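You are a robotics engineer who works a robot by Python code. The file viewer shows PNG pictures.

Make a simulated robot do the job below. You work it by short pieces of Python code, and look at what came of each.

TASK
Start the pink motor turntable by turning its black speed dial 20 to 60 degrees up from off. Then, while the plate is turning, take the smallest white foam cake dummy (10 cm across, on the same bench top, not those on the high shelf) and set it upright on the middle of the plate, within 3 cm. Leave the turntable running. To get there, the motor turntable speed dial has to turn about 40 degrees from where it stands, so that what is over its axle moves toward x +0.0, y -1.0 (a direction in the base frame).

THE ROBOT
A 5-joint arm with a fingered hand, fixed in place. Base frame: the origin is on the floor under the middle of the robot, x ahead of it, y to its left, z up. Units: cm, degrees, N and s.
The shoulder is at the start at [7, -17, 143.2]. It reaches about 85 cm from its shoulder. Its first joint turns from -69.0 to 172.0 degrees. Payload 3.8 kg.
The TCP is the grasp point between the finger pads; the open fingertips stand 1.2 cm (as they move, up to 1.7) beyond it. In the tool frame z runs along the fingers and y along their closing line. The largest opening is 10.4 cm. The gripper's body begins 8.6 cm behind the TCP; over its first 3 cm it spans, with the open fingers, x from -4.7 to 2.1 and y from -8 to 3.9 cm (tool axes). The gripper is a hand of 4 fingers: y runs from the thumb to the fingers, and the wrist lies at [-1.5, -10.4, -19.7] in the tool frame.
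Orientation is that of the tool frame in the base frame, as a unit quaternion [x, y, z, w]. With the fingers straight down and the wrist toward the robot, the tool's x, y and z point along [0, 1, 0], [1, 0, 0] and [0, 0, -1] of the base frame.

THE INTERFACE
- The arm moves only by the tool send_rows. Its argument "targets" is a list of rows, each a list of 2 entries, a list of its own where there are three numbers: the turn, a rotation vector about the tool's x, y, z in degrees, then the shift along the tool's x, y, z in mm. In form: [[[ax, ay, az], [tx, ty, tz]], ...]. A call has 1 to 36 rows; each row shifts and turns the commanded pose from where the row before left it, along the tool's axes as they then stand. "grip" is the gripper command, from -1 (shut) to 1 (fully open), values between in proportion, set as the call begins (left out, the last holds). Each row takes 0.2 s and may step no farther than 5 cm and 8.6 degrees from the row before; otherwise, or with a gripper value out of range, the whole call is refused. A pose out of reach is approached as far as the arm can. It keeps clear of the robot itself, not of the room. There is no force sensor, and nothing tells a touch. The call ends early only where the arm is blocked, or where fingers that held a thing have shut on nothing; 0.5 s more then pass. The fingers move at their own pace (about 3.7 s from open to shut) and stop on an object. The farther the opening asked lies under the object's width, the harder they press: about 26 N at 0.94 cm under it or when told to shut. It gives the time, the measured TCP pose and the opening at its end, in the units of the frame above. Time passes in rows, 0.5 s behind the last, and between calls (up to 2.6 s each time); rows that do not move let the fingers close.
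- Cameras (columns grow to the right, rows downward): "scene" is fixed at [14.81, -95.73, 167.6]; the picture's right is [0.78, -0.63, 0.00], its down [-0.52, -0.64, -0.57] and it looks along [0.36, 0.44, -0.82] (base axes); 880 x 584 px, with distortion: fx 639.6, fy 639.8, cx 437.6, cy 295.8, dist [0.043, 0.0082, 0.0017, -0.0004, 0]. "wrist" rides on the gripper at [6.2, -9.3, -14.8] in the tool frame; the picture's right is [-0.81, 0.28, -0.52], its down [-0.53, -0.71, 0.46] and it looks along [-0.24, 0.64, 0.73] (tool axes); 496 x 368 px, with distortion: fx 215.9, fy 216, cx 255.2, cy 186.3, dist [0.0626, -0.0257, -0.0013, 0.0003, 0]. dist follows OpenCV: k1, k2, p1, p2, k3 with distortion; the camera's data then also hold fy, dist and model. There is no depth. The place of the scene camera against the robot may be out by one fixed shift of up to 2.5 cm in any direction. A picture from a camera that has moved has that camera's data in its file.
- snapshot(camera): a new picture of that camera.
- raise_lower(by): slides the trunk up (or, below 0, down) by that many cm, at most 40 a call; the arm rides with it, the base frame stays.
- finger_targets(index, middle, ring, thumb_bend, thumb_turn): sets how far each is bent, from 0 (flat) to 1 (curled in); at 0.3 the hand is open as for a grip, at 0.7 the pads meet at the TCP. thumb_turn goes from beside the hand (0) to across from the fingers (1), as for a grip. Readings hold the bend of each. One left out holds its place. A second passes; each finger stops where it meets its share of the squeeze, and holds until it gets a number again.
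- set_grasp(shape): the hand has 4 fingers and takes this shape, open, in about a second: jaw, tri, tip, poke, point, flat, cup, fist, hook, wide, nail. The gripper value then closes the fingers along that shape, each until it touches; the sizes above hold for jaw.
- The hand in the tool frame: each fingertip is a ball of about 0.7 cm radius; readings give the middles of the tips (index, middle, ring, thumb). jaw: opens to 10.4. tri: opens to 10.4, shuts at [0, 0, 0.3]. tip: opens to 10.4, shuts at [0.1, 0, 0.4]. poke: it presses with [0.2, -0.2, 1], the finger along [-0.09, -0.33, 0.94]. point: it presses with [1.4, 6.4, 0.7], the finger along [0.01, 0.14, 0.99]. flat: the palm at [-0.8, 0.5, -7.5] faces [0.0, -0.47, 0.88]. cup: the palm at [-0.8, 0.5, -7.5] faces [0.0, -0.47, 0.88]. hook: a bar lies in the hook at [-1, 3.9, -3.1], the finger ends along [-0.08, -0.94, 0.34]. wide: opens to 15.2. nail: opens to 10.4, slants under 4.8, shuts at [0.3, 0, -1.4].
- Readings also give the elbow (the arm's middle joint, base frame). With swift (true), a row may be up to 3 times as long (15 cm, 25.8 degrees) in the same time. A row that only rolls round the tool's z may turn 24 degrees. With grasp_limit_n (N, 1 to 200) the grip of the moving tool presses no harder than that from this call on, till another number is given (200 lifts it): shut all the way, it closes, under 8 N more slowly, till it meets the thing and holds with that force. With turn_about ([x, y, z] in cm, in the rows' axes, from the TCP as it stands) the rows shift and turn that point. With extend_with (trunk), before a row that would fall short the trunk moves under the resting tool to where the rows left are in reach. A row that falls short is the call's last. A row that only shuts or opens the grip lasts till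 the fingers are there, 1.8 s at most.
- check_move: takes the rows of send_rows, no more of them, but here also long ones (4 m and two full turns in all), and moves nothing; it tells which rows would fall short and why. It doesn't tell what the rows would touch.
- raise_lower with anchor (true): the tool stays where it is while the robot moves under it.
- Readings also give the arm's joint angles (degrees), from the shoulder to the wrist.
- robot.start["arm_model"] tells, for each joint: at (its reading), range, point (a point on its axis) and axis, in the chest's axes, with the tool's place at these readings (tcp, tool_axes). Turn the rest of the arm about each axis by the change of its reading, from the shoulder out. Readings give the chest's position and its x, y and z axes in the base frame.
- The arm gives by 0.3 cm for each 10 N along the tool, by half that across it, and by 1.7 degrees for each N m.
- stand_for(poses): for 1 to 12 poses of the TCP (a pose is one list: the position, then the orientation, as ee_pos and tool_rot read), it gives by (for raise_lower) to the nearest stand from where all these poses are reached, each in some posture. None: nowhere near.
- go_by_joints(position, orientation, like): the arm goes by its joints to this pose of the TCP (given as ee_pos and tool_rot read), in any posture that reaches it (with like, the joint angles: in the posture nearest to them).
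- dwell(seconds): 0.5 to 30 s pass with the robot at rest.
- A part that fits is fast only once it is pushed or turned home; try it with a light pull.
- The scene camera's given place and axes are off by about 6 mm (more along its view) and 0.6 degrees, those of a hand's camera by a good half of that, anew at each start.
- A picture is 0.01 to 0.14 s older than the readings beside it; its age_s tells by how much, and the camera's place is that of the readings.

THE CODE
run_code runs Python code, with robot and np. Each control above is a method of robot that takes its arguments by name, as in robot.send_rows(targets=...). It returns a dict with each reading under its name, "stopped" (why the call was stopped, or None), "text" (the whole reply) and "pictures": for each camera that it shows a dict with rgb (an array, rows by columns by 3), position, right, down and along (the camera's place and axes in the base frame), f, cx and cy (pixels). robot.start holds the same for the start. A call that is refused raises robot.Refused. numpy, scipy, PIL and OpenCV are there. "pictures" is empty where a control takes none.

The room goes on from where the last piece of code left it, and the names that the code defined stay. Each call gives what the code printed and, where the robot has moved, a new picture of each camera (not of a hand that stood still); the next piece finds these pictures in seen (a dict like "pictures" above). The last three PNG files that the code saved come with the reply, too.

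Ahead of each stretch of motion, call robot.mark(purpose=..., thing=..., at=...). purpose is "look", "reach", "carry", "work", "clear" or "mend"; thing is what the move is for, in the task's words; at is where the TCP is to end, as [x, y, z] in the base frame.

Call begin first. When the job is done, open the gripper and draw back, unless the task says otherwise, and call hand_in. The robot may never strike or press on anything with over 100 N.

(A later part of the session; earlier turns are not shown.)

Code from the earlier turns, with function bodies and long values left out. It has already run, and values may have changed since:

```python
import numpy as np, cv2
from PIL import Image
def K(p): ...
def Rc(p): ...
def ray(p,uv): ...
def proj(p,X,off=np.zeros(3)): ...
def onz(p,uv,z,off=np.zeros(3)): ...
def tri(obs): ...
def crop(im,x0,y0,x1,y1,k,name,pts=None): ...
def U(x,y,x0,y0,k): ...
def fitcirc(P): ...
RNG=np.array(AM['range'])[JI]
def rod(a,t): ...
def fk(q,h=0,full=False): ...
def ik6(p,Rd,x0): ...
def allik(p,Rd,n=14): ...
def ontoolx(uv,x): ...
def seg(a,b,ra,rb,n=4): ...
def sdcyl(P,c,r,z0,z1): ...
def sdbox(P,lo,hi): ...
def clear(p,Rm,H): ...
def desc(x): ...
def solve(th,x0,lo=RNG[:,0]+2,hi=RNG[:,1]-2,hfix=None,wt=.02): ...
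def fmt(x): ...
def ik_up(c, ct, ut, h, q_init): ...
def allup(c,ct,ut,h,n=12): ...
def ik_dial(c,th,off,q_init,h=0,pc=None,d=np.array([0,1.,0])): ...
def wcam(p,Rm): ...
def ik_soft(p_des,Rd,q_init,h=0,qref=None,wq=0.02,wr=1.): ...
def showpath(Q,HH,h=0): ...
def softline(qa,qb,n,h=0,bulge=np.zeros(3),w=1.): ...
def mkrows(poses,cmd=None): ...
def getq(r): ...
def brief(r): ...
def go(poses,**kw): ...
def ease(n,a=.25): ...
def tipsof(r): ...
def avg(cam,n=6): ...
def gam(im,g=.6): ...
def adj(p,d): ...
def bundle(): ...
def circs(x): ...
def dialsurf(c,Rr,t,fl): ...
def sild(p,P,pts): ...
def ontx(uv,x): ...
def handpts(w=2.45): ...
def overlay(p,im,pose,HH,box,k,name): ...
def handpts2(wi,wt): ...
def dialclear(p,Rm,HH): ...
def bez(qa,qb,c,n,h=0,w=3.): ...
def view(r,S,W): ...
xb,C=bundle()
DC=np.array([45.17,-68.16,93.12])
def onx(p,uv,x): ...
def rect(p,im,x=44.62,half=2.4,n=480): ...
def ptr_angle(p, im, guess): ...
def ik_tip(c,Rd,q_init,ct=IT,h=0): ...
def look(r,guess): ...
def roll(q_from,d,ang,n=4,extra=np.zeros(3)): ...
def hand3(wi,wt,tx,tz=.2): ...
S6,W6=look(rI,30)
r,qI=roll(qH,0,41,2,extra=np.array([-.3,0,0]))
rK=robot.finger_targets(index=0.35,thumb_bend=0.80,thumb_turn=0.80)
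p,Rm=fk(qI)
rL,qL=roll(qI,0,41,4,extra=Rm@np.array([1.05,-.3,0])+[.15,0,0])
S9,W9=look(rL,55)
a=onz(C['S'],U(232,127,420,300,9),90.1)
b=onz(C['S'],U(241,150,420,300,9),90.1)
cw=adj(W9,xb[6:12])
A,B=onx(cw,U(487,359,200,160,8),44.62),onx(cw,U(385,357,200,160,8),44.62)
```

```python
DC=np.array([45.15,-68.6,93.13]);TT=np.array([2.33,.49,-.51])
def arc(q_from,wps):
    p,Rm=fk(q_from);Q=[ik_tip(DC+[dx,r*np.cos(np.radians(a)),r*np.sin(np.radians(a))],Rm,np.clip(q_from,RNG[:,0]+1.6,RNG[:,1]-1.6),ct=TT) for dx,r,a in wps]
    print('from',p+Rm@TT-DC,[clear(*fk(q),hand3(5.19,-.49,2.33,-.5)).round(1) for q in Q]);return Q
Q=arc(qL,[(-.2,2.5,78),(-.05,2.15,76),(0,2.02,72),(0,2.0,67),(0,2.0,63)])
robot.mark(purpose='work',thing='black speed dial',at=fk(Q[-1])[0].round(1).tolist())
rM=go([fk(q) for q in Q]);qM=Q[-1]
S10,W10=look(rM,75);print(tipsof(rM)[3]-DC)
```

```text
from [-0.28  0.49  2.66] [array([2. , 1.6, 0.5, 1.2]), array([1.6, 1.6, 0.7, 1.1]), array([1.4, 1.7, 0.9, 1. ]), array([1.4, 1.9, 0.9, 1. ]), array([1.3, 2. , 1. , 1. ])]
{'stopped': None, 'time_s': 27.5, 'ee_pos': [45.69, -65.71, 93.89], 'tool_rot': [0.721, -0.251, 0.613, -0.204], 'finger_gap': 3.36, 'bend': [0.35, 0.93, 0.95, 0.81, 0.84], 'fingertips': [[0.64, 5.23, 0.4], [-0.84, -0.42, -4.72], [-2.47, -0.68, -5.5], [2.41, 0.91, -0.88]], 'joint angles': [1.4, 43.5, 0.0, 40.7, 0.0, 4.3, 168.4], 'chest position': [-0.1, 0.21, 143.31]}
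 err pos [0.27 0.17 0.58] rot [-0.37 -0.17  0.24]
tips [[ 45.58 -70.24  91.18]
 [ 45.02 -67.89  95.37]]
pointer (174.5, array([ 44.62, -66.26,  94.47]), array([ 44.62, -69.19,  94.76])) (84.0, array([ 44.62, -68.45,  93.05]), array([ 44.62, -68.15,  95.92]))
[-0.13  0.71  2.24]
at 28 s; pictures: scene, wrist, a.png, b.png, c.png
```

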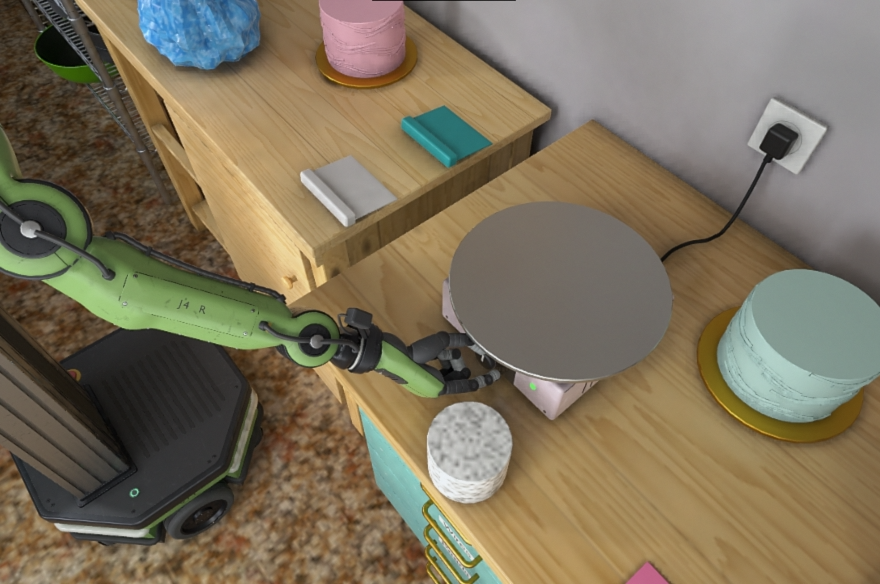

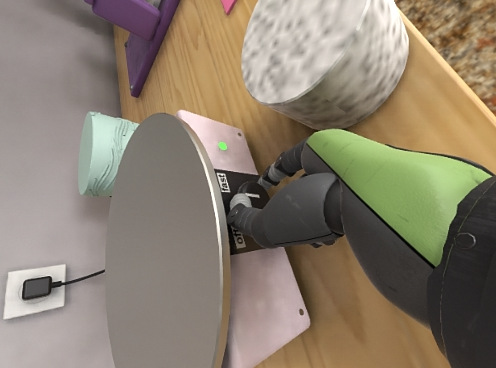

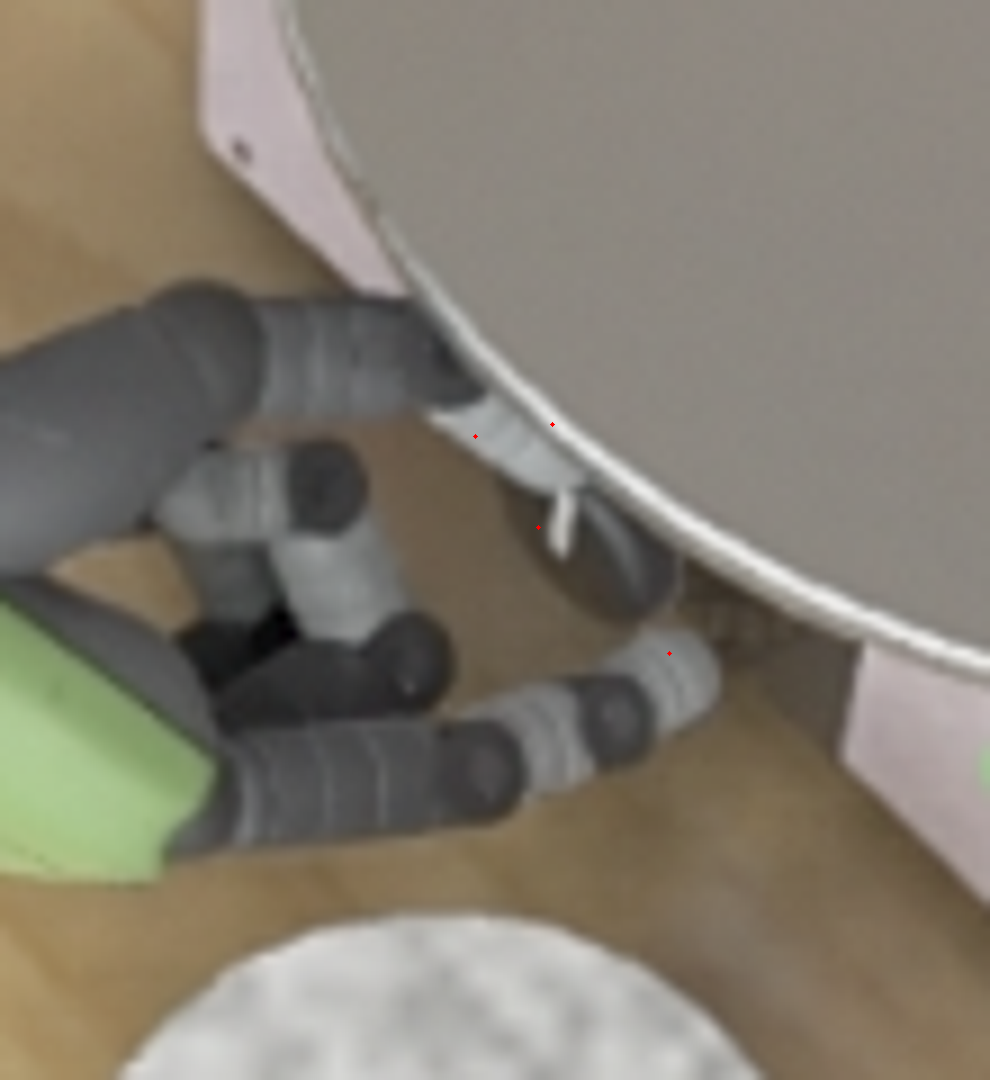

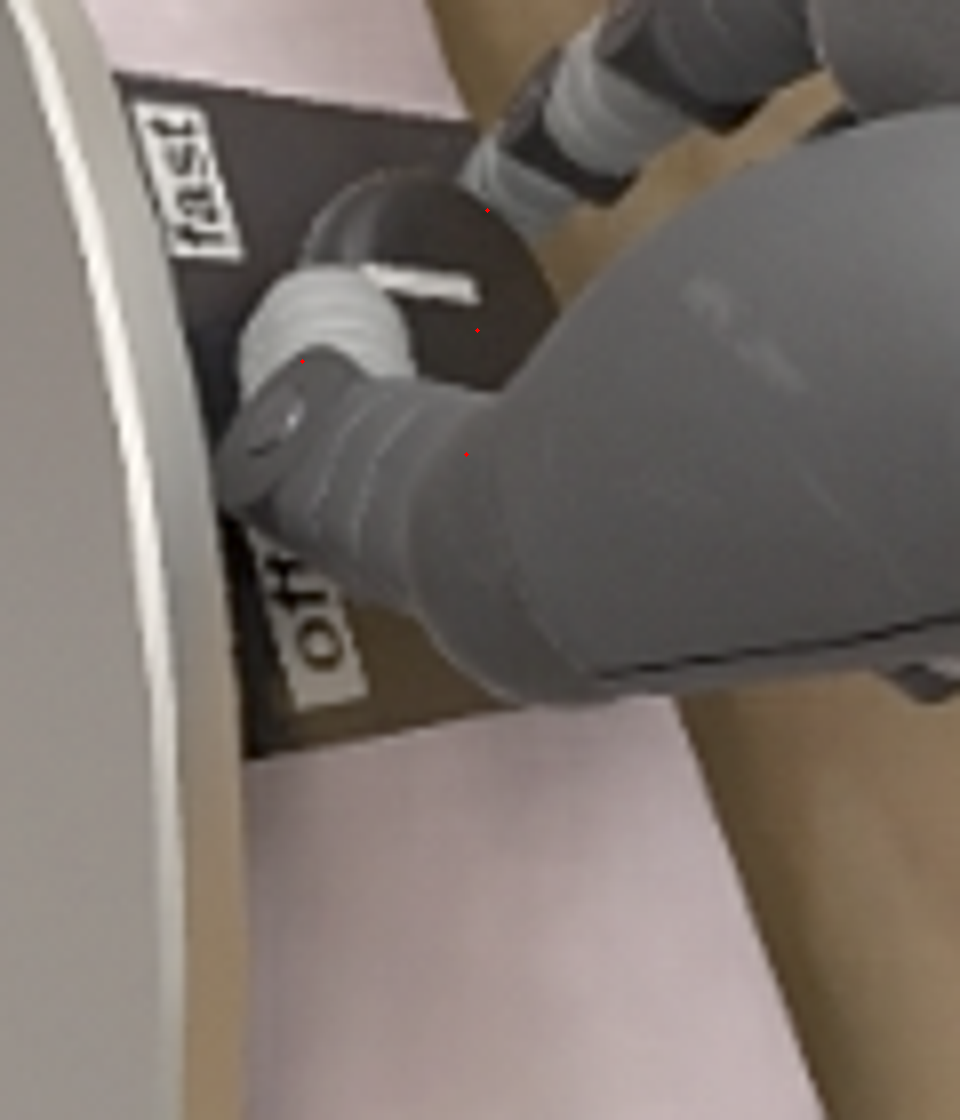

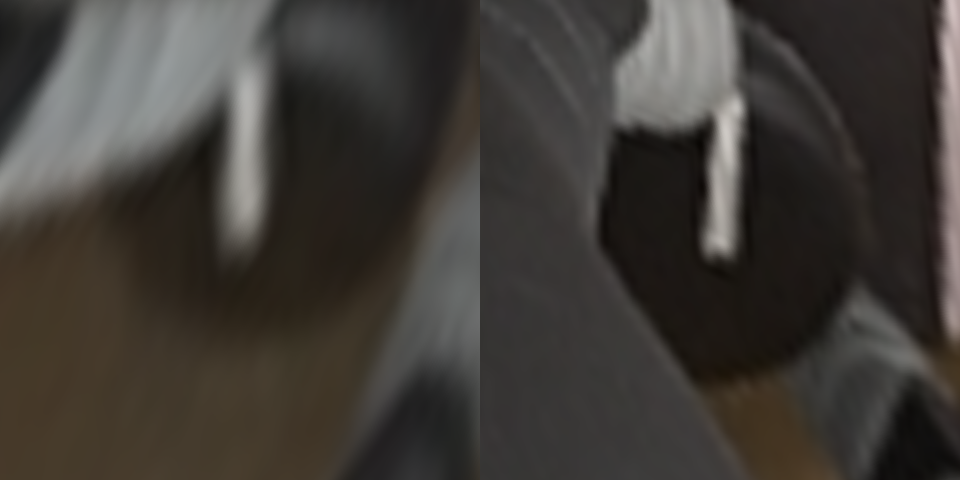

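```python
rN,qN=roll(qM,0,0,4,extra=np.array([0,.66,-.17]))
S11,W11=look(rN,75);print(tipsof(rN)[[0,3]]-DC)
```

```text
q[  0.  43.  43.   3. 169.   0.] th 38 off -7 z[ 0.98 -0.01 -0.17] tilt 10 cl[1.2 2.6 1.7 0.4]
{'stopped': None, 'time_s': 30.8, 'ee_pos': [45.52, -65.25, 93.34], 'tool_rot': [0.723, -0.256, 0.608, -0.206], 'finger_gap': 3.6, 'bend': [0.35, 0.93, 0.95, 0.76, 0.81], 'fingertips': [[0.64, 5.23, 0.4], [-0.84, -0.42, -4.72], [-2.47, -0.68, -5.5], [2.64, 0.89, -1.08]], 'joint angles': [0.1, 43.4, 0.0, 43.0, 0.0, 2.6, 169.1], 'chest position': [0.03, 0.05, 143.2]}
 err pos [ 0.11 -0.02  0.17] rot [-0.19  0.17 -0.24]
tips [[ 45.37 -69.75  90.58]
 [ 44.69 -67.57  95.03]]
pointer (132.7, array([ 44.62, -65.08,  92.77]), array([ 44.62, -71.14,  99.35])) (93.9, array([ 44.62, -67.64,  93.64]), array([ 44.62, -67.79,  95.84]))
[[ 0.22 -1.15 -2.55]
 [-0.46  1.03  1.9 ]]
at 31 s; pictures: scene, wrist, a.png, b.png, c.png
```

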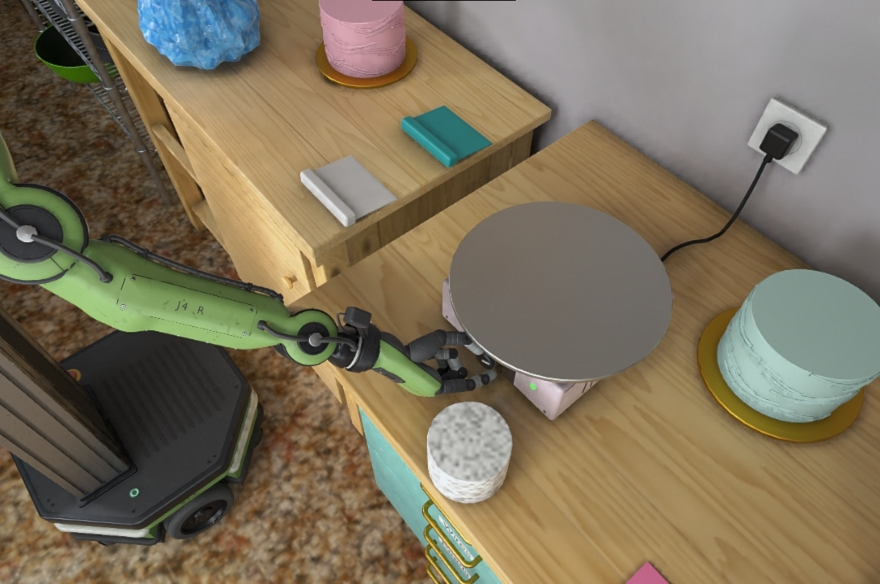

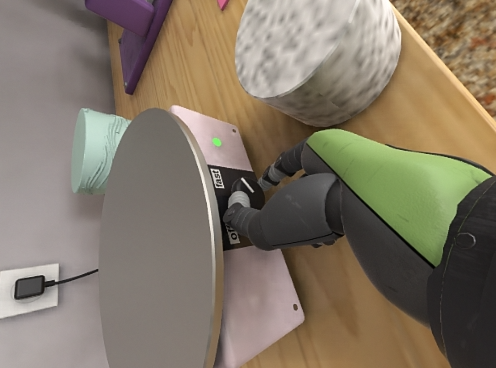

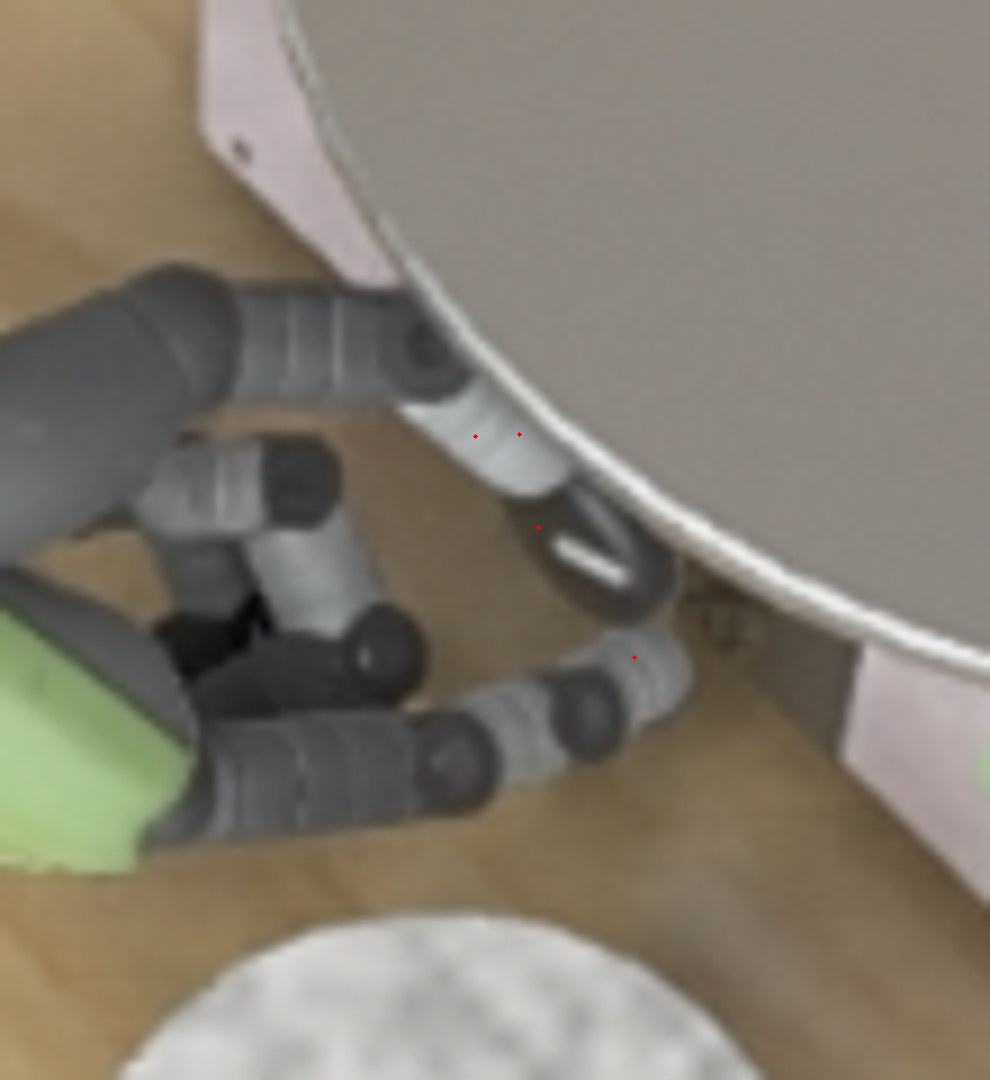

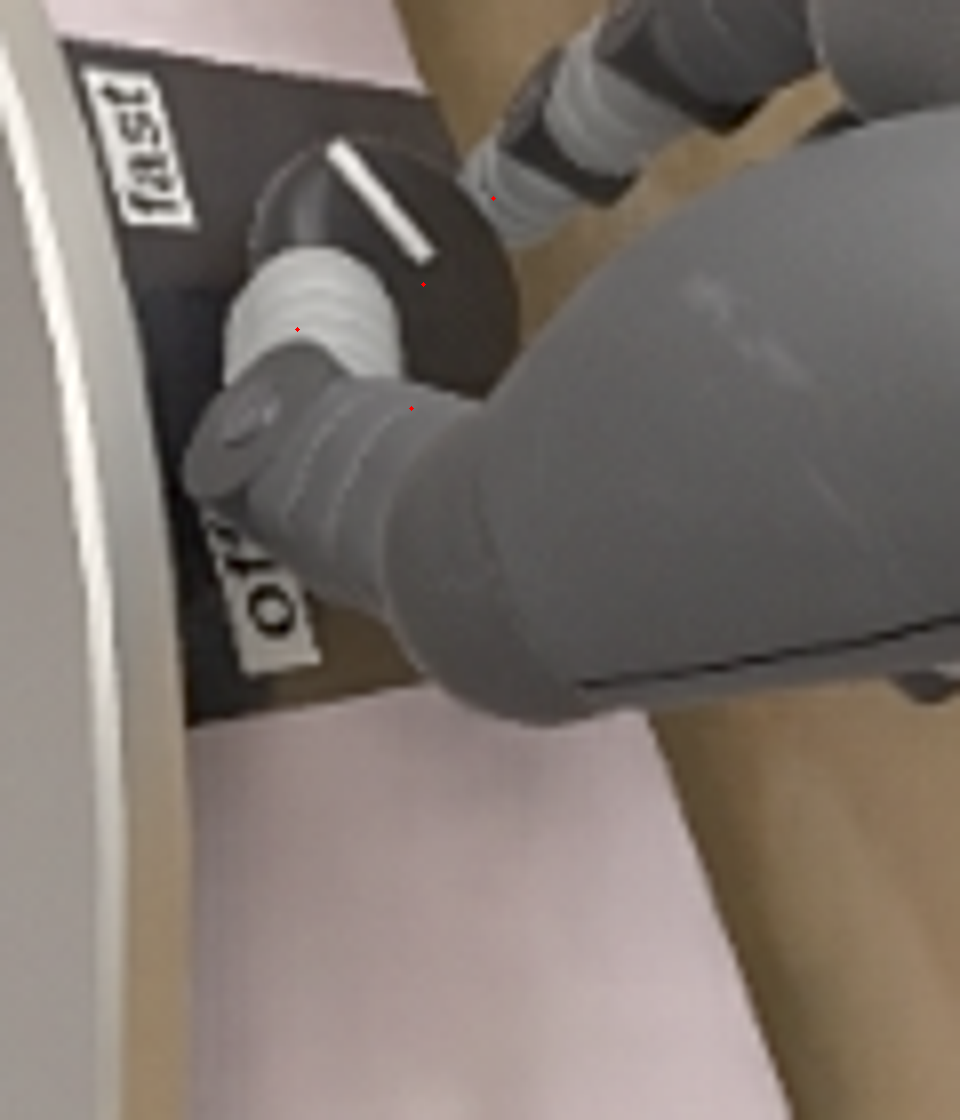

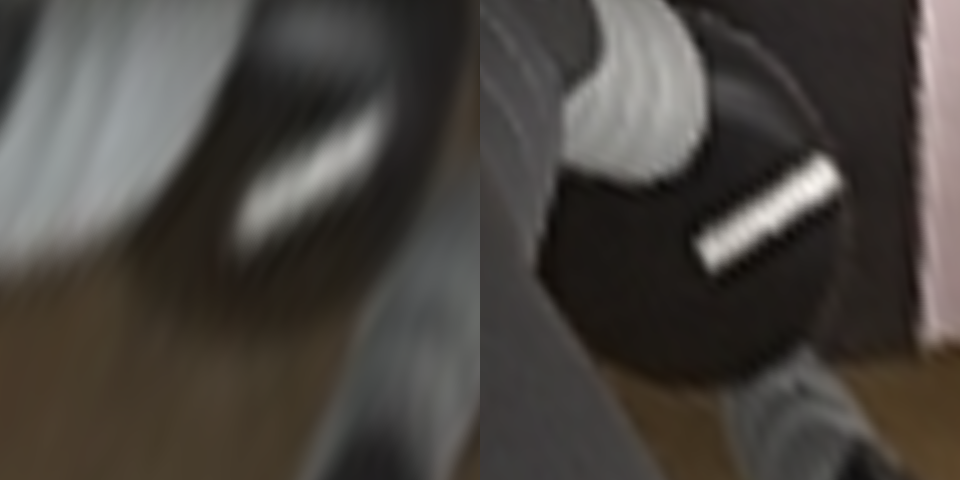

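```python
robot.mark(purpose='mend',thing='black speed dial',at=[45.2,-65.6,94.6])
rO=robot.finger_targets(thumb_bend=0.70,thumb_turn=1.0);brief(rO)
def ptr2(W):
    # angle of the mark from the straightened wrist picture
    cw=adj(W,xb[6:12]);g=rect(cw,W['rgb']).astype(float).mean(2)
    n,lab,st,cen=cv2.connectedComponentsWithStats((g>135).astype(np.uint8));out=[]
    for i in range(1,n):
        P=np.argwhere(lab==i)[:,::-1].astype(float)
        if len(P)<300 or np.linalg.norm(P-240,axis=1).min()>60: continue
        mu=P.mean(0);u,sv,vt=np.linalg.svd(P-mu,full_matrices=False);v=vt[0]*np.sign(vt[0]@(mu-240))
        out.append((round(float(np.degrees(np.arctan2(-v[1],-v[0])))-30,1),len(P),(sv/np.sqrt(len(P))).round(1)))
    return out
def look(r,guess=None):
    S=robot.snapshot(camera='scene')['pictures']['scene'];W=robot.snapshot(camera='wrist')['pictures']['wrist']
    cw=adj(W,xb[6:12]);print('dial from off',ptr2(W),'tips rel',tipsof(r)[[0,3]]-DC)
    crop(gam(S['rgb'],.7),420,300,530,420,7,'a.png');crop(gam(W['rgb'],.7),200,150,320,290,6,'b.png')
    Image.fromarray(np.hstack([rect(C['S'],S['rgb']),rect(cw,W['rgb'])])).save('c.png');return S,W
print('before',ptr2(W11),ptr2(W6))
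S12,W12=look(rO)
```

```text
{'stopped': None, 'time_s': 32.1, 'ee_pos': [45.49, -65.18, 93.21], 'tool_rot': [0.723, -0.258, 0.607, -0.207], 'finger_gap': 4.62, 'bend': [0.35, 0.93, 0.95, 0.7, 0.92], 'fingertips': [[0.64, 5.23, 0.4], [-0.84, -0.42, -4.72], [-2.47, -0.68, -5.5], [1.74, -0.82, 0.23]], 'joint angles': [-0.2, 43.3, 0.0, 43.2, 0.0, 2.4, 169.2], 'chest position': [0.1, -0.14, 143.23]}
 err pos [0.08 0.05 0.04] rot [ 0.06  0.27 -0.31]
before [(115.7, 4372, array([44.4,  8.3]))] []
dial from off [(118.5, 4055, array([42.9,  7.8]))] tips rel [[ 0.18 -1.07 -2.7 ]
 [ 0.89  2.97  1.88]]
at 32 s; pictures: scene, wrist, a.png, b.png, c.png
```

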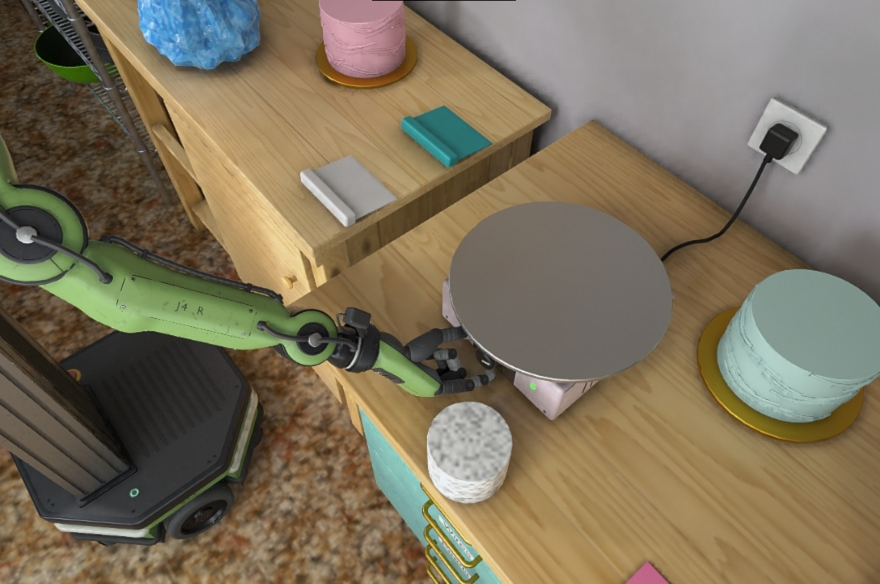

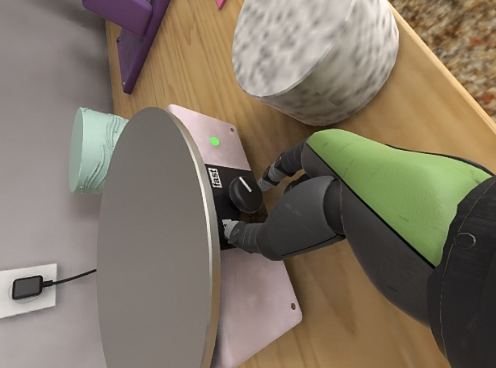

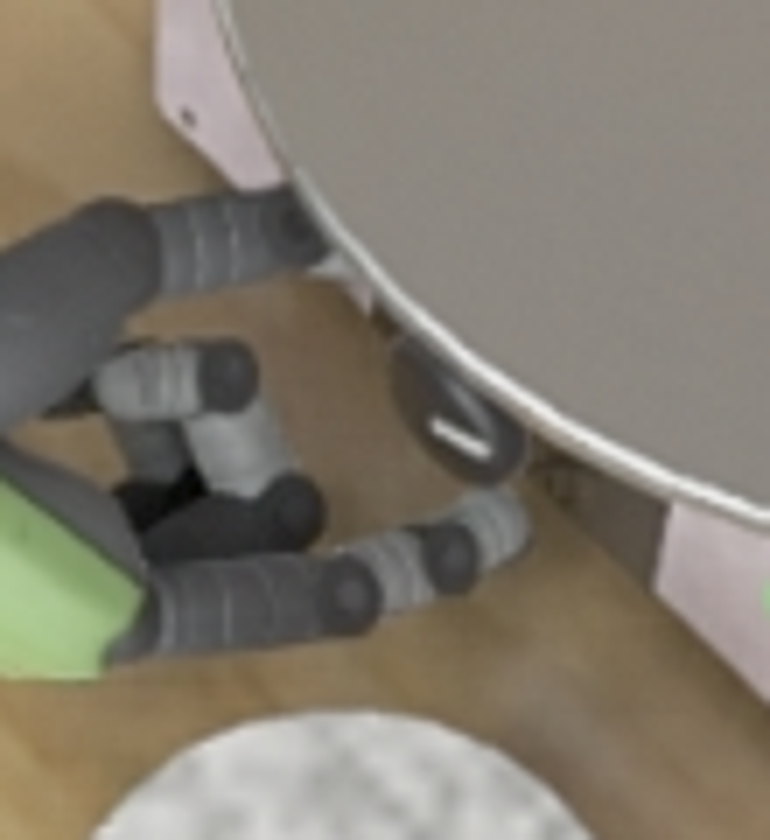

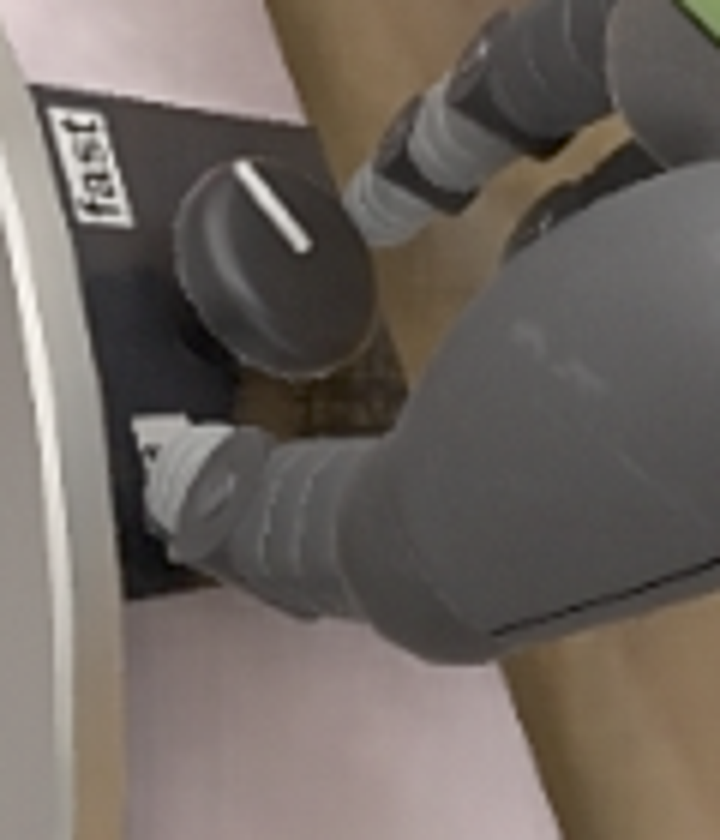

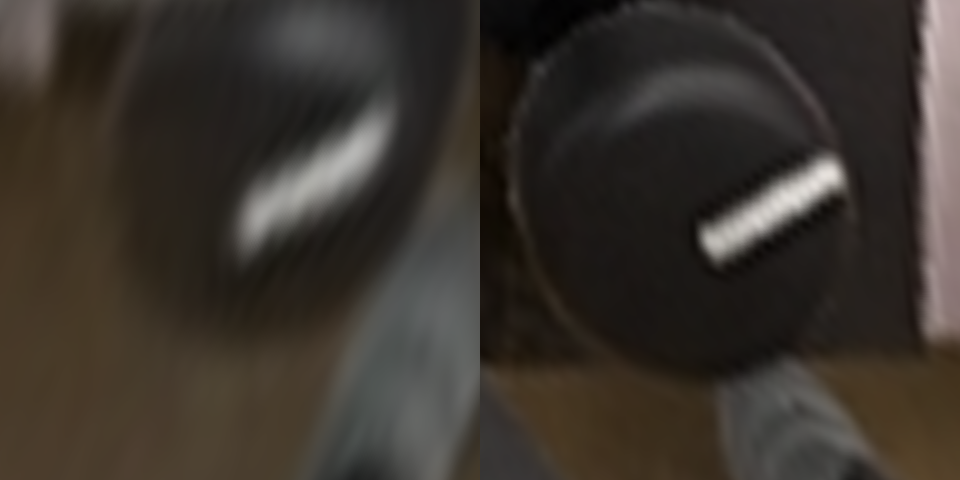

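```python
rP=robot.finger_targets(index=0.395,thumb_bend=0.70,thumb_turn=1.0);brief(rP)
print(tipsof(rP)[[0,3]]-DC)
IT=np.array(rP['fingertips'][0]);tp=rP['fingertips'][3];Hn=hand3(IT[1],-tp[1],tp[0],tp[2])
def idxpose(q,dx,r,a,th,off):
    c=DC+[dx,r*np.cos(np.radians(a)),r*np.sin(np.radians(a))];q,e=ik_dial(c,th,off,q,pc=IT);p,Rm=fk(q)
    print(a,th,q.round(0),round(e,3),'z',Rm[:,2],clear(p,Rm,Hn).round(1),'thumb-dial',round(dialclear(p,Rm,Hn[:9]),2));return q
for ths in ((38,38,38,38,38),(38,35,31,27,23),(36,32,26,20,15)):
    q=qN
    for a,th in zip((243,230,217,205,192),ths): q=idxpose(q,0.05,1.65,a,th,-7)
    print()
```

```text
{'stopped': None, 'time_s': 35.1, 'ee_pos': [45.49, -65.18, 93.23], 'tool_rot': [0.723, -0.258, 0.607, -0.207], 'finger_gap': 4.02, 'bend': [0.39, 0.93, 0.95, 0.71, 1.0], 'fingertips': [[0.52, 4.65, 0.43], [-0.84, -0.42, -4.72], [-2.47, -0.68, -5.5], [-0.04, -0.86, 0.32]], 'joint angles': [-0.1, 43.3, 0.0, 43.2, 0.0, 2.4, 169.2], 'chest position': [0.09, -0.14, 143.23]}
 err pos [0.08 0.05 0.06] rot [ 0.06  0.27 -0.31]
[[ 0.27 -0.54 -2.42]
 [ 0.75  4.11  0.54]]
243 38 [ -3.  45.  47.  -0. 171.] 0.0 z [ 0.98 -0.01 -0.18] [2.2 2.4 1.  0.5] thumb-dial 1.72
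230 38 [ -2.  45.  47.   0. 172.] 0.0 z [ 0.98 -0.01 -0.18] [2.4 2.1 0.8 0.5] thumb-dial 1.52
217 38 [ -2.  45.  47.   0. 172.] 0.0 z [ 0.98 -0.02 -0.17] [2.7 1.9 0.5 0.5] thumb-dial 1.42
205 38 [ -3.  46.  47.   0. 172.] 0.0 z [ 0.98 -0.02 -0.17] [3.  1.7 0.2 0.5] thumb-dial 1.43
192 38 [ -3.  46.  48.  -0. 173.] 0.0 z [ 0.98 -0.02 -0.17] [ 3.3  1.7 -0.1  0.5] thumb-dial 1.55

243 38 [ -3.  45.  47.  -0. 171.] 0.0 z [ 0.98 -0.01 -0.18] [2.2 2.4 1.  0.5] thumb-dial 1.72
230 35 [ -2.  45.  47.  -0. 168.] 0.0 z [ 0.98  0.   -0.21] [2.4 2.1 0.9 0.6] thumb-dial 1.56
217 31 [ -3.  45.  48.  -2. 163.] 0.0 z [ 0.96  0.02 -0.26] [2.8 1.8 0.9 0.6] thumb-dial 1.46
205 27 [ -3.  46.  49.  -4. 159.] 0.0 z [ 0.95  0.03 -0.32] [3.1 1.8 0.8 0.6] thumb-dial 1.42
192 23 [ -3.  47.  51.  -6. 155.] 0.0 z [ 0.93  0.04 -0.38] [3.6 2.  0.7 0.7] thumb-dial 1.43

243 36 [ -3.  45.  47.  -0. 169.] 0.0 z [ 0.98  0.   -0.21] [2.3 2.4 1.1 0.5] thumb-dial 1.76
230 32 [ -2.  45.  47.  -1. 164.] 0.0 z [ 0.97  0.02 -0.25] [2.5 2.  1.1 0.6] thumb-dial 1.6
217 26 [ -3.  46.  49.  -4. 157.] 0.0 z [ 0.94  0.04 -0.34] [2.9 1.9 1.1 0.6] thumb-dial 1.51
205 20 [ -3.  46.  51.  -8. 150.] 0.0 z [ 0.9   0.04 -0.43] [3.4 2.2 1.1 0.7] thumb-dial 1.45
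192 15 [ -3.  47.  53. -13. 144.] 0.0 z [ 0.86  0.03 -0.51] [4.1 2.4 1.  0.7] thumb-dial 1.42
at 35 s; pictures: scene, wrist
```

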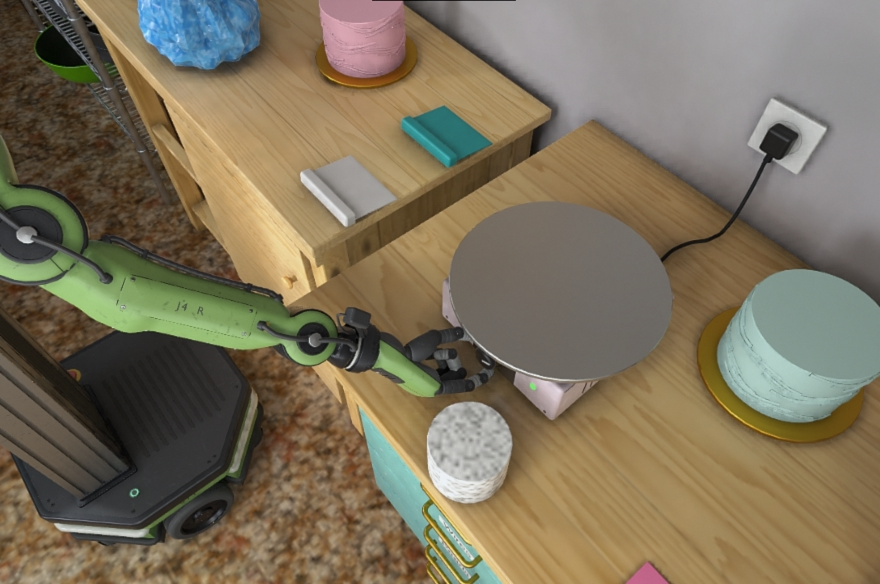

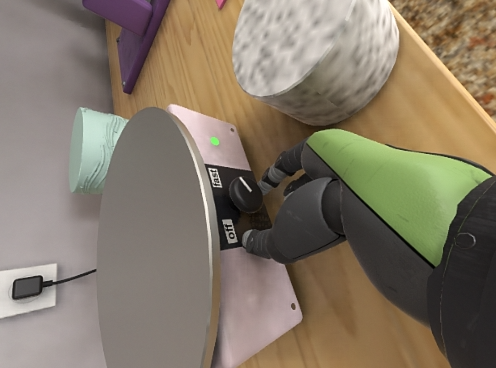

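```python
Q=[];q=qN
for dx,r_,a,th in [(.15,2.25,250,37),(.08,1.8,243,36.3),(.05,1.55,236,35.3),(.05,1.5,229,34),(.05,1.5,222,32.3),(.05,1.5,215,30.3),(.05,1.5,210,28.8)]:
    q=idxpose(q,dx,r_,a,th,-7);Q.append(q)
robot.mark(purpose='mend',thing='black speed dial',at=fk(q)[0].round(1).tolist())
rQ=go([fk(q) for q in Q],grasp_limit_n=200);qQ=Q[-1]
S13,W13=look(rQ)
```

```text
250 37 [ -1.  44.  44.   2. 169.] 0.0 z [ 0.98 -0.01 -0.19] [1.6 2.4 1.6 0.4] thumb-dial 1.55
243 36.3 [ -2.  45.  46.   0. 169.] 0.0 z [ 0.98 -0.   -0.2 ] [2.1 2.3 1.2 0.5] thumb-dial 1.65
236 35.3 [ -3.  45.  48.  -1. 168.] 0.0 z [ 0.98  0.   -0.21] [2.4 2.2 1.  0.6] thumb-dial 1.73
229 34 [ -3.  45.  48.  -1. 167.] 0.0 z [ 0.97  0.01 -0.23] [2.6 2.1 0.9 0.6] thumb-dial 1.69
222 32.3 [ -3.  46.  48.  -2. 165.] 0.0 z [ 0.97  0.02 -0.25] [2.7 2.  0.9 0.6] thumb-dial 1.63
215 30.3 [ -3.  46.  49.  -2. 163.] 0.0 z [ 0.96  0.02 -0.28] [2.9 1.9 0.8 0.6] thumb-dial 1.59
210 28.8 [ -3.  46.  49.  -3. 161.] 0.0 z [ 0.95  0.03 -0.3 ] [3.1 1.9 0.8 0.6] thumb-dial 1.58
{'stopped': None, 'time_s': 37.1, 'ee_pos': [45.09, -65.86, 94.3], 'tool_rot': [0.78, -0.199, 0.57, -0.162], 'finger_gap': 4.01, 'bend': [0.39, 0.93, 0.95, 0.71, 1.0], 'fingertips': [[0.45, 4.73, 0.37], [-0.84, -0.42, -4.72], [-2.47, -0.68, -5.5], [-0.04, -0.86, 0.32]], 'joint angles': [-3.4, 46.1, 0.0, 49.1, 0.0, -3.3, 161.4], 'chest position': [-0.0, -0.19, 143.14]}
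 err pos [-0.13 -0.25 -0.  ] rot [ 0.14  0.11 -0.21]
dial from off [(96.5, 2992, array([44.1,  5.7]))] tips rel [[-0.18 -1.58 -0.84]
 [ 0.34  3.51  1.45]]
at 37 s; pictures: scene, wrist, a.png, b.png, c.png
```

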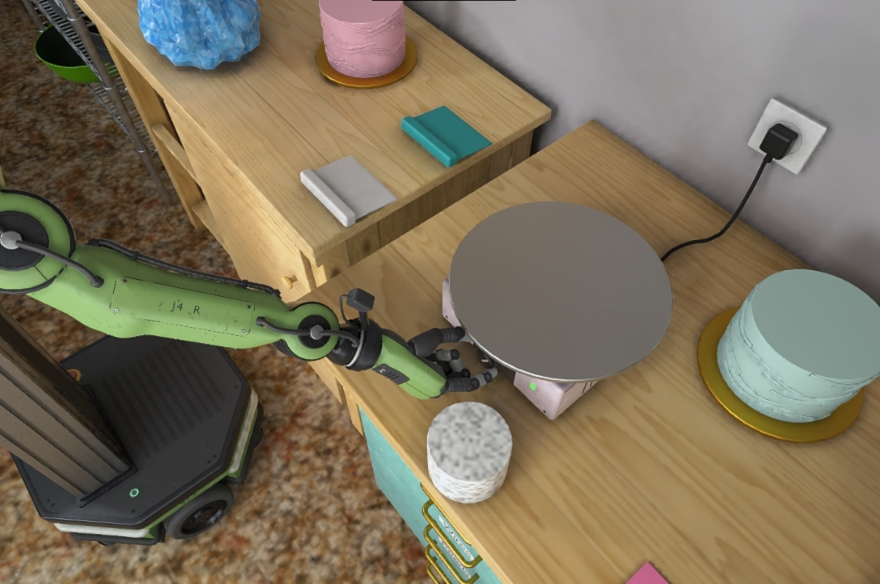

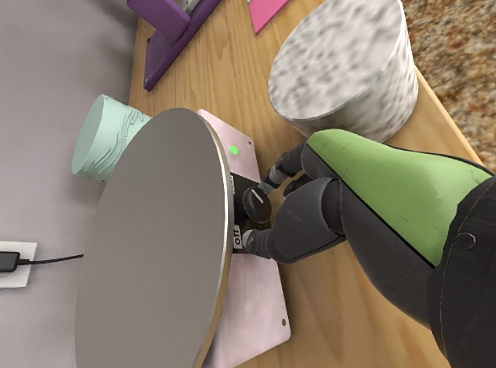

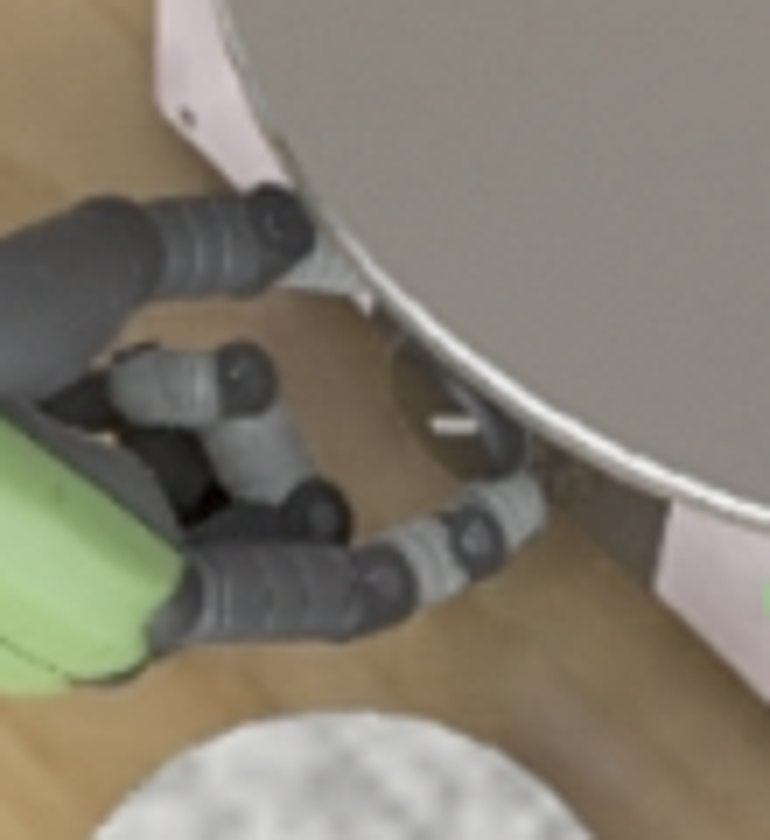

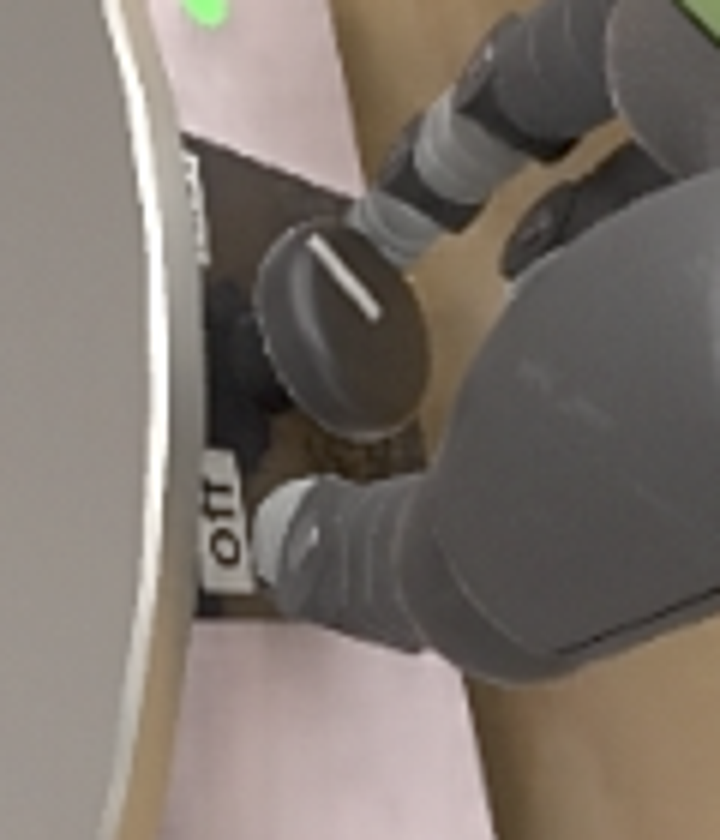

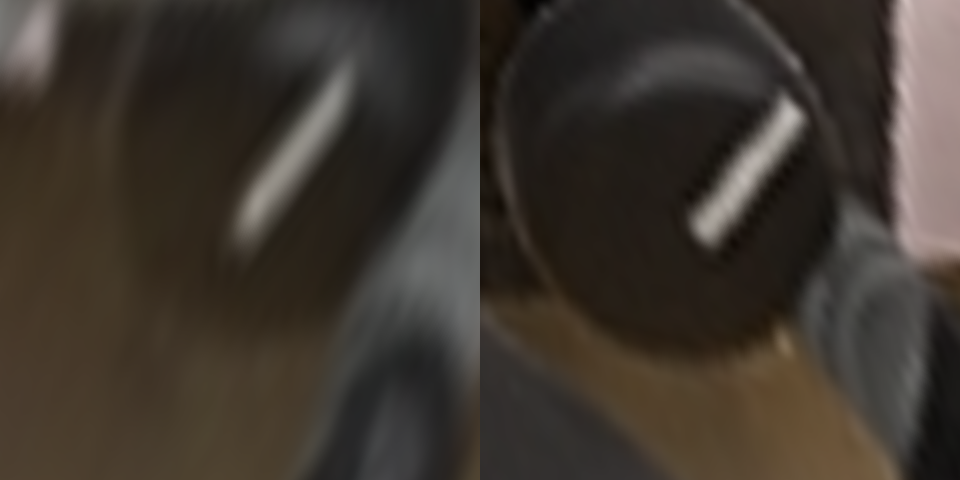

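```python
DC=np.array([45.15,-68.48,93.15])
Q=[];q=qQ
for t in ease(9):
    q=idxpose(q,.1,1.58-.05*t,208.5-38*t,28.8-16*t,-7);Q.append(q)
robot.mark(purpose='mend',thing='black speed dial',at=fk(q)[0].round(1).tolist())
assert min(clear(*fk(q),Hn).min() for q in Q)>.4
rR=go([fk(q) for q in Q]);qR=Q[-1]
S14,W14=look(rR)
```

```text
207.61676018448335 28.42810955136141 [ -3.  46.  49.  -3. 161.] 0.0 z [ 0.95  0.03 -0.3 ] [3.1 1.9 0.8 0.6] thumb-dial 1.49
203.38510817058943 26.646361334985023 [ -3.  46.  50.  -5. 159.] 0.0 z [ 0.94  0.03 -0.33] [3.3 2.  0.8 0.6] thumb-dial 1.49
197.83106490235366 24.307816800991013 [ -4.  46.  51.  -6. 156.] 0.0 z [ 0.93  0.04 -0.36] [3.5 2.1 0.7 0.6] thumb-dial 1.5
192.2770216341179 21.969272266997006 [ -4.  47.  52.  -8. 153.] 0.0 z [ 0.92  0.04 -0.4 ] [3.7 2.3 0.7 0.6] thumb-dial 1.52
186.7229783658821 19.630727733003 [ -4.  47.  53. -10. 151.] 0.0 z [ 0.9   0.04 -0.43] [4.  2.4 0.7 0.6] thumb-dial 1.54
181.16893509764634 17.29218319900899 [ -4.  47.  54. -12. 148.] 0.0 z [ 0.88  0.03 -0.47] [4.3 2.5 0.7 0.7] thumb-dial 1.57
175.61489182941057 14.95363866501498 [ -4.  47.  56. -15. 145.] 0.0 z [ 0.86  0.03 -0.51] [4.6 2.7 0.7 0.7] thumb-dial 1.61
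171.38323981551665 13.171890448638592 [ -5.  47.  57. -17. 143.] 0.0 z [ 0.84  0.02 -0.54] [4.8 2.8 0.6 0.7] thumb-dial 1.64
170.5 12.8 [ -5.  47.  57. -17. 142.] 0.0 z [ 0.84  0.02 -0.55] [4.9 2.8 0.6 0.7] thumb-dial 1.64
{'stopped': None, 'time_s': 39.4, 'ee_pos': [45.23, -65.7, 94.51], 'tool_rot': [0.875, -0.106, 0.469, -0.064], 'finger_gap': 4.17, 'bend': [0.38, 0.93, 0.95, 0.71, 1.0], 'fingertips': [[0.18, 4.92, 0.33], [-0.84, -0.42, -4.72], [-2.47, -0.68, -5.5], [-0.04, -0.86, 0.32]], 'joint angles': [-4.5, 47.7, 0.0, 57.0, 0.0, -17.7, 142.3], 'chest position': [0.02, -0.16, 143.24]}
 err pos [ 0.05 -0.33  0.27] rot [-0.48  0.27 -0.15]
dial from off [] tips rel [[-0.16 -2.03  0.28]
 [ 0.43  3.63  1.33]]
at 39 s; pictures: scene, wrist, a.png, b.png, c.png
```

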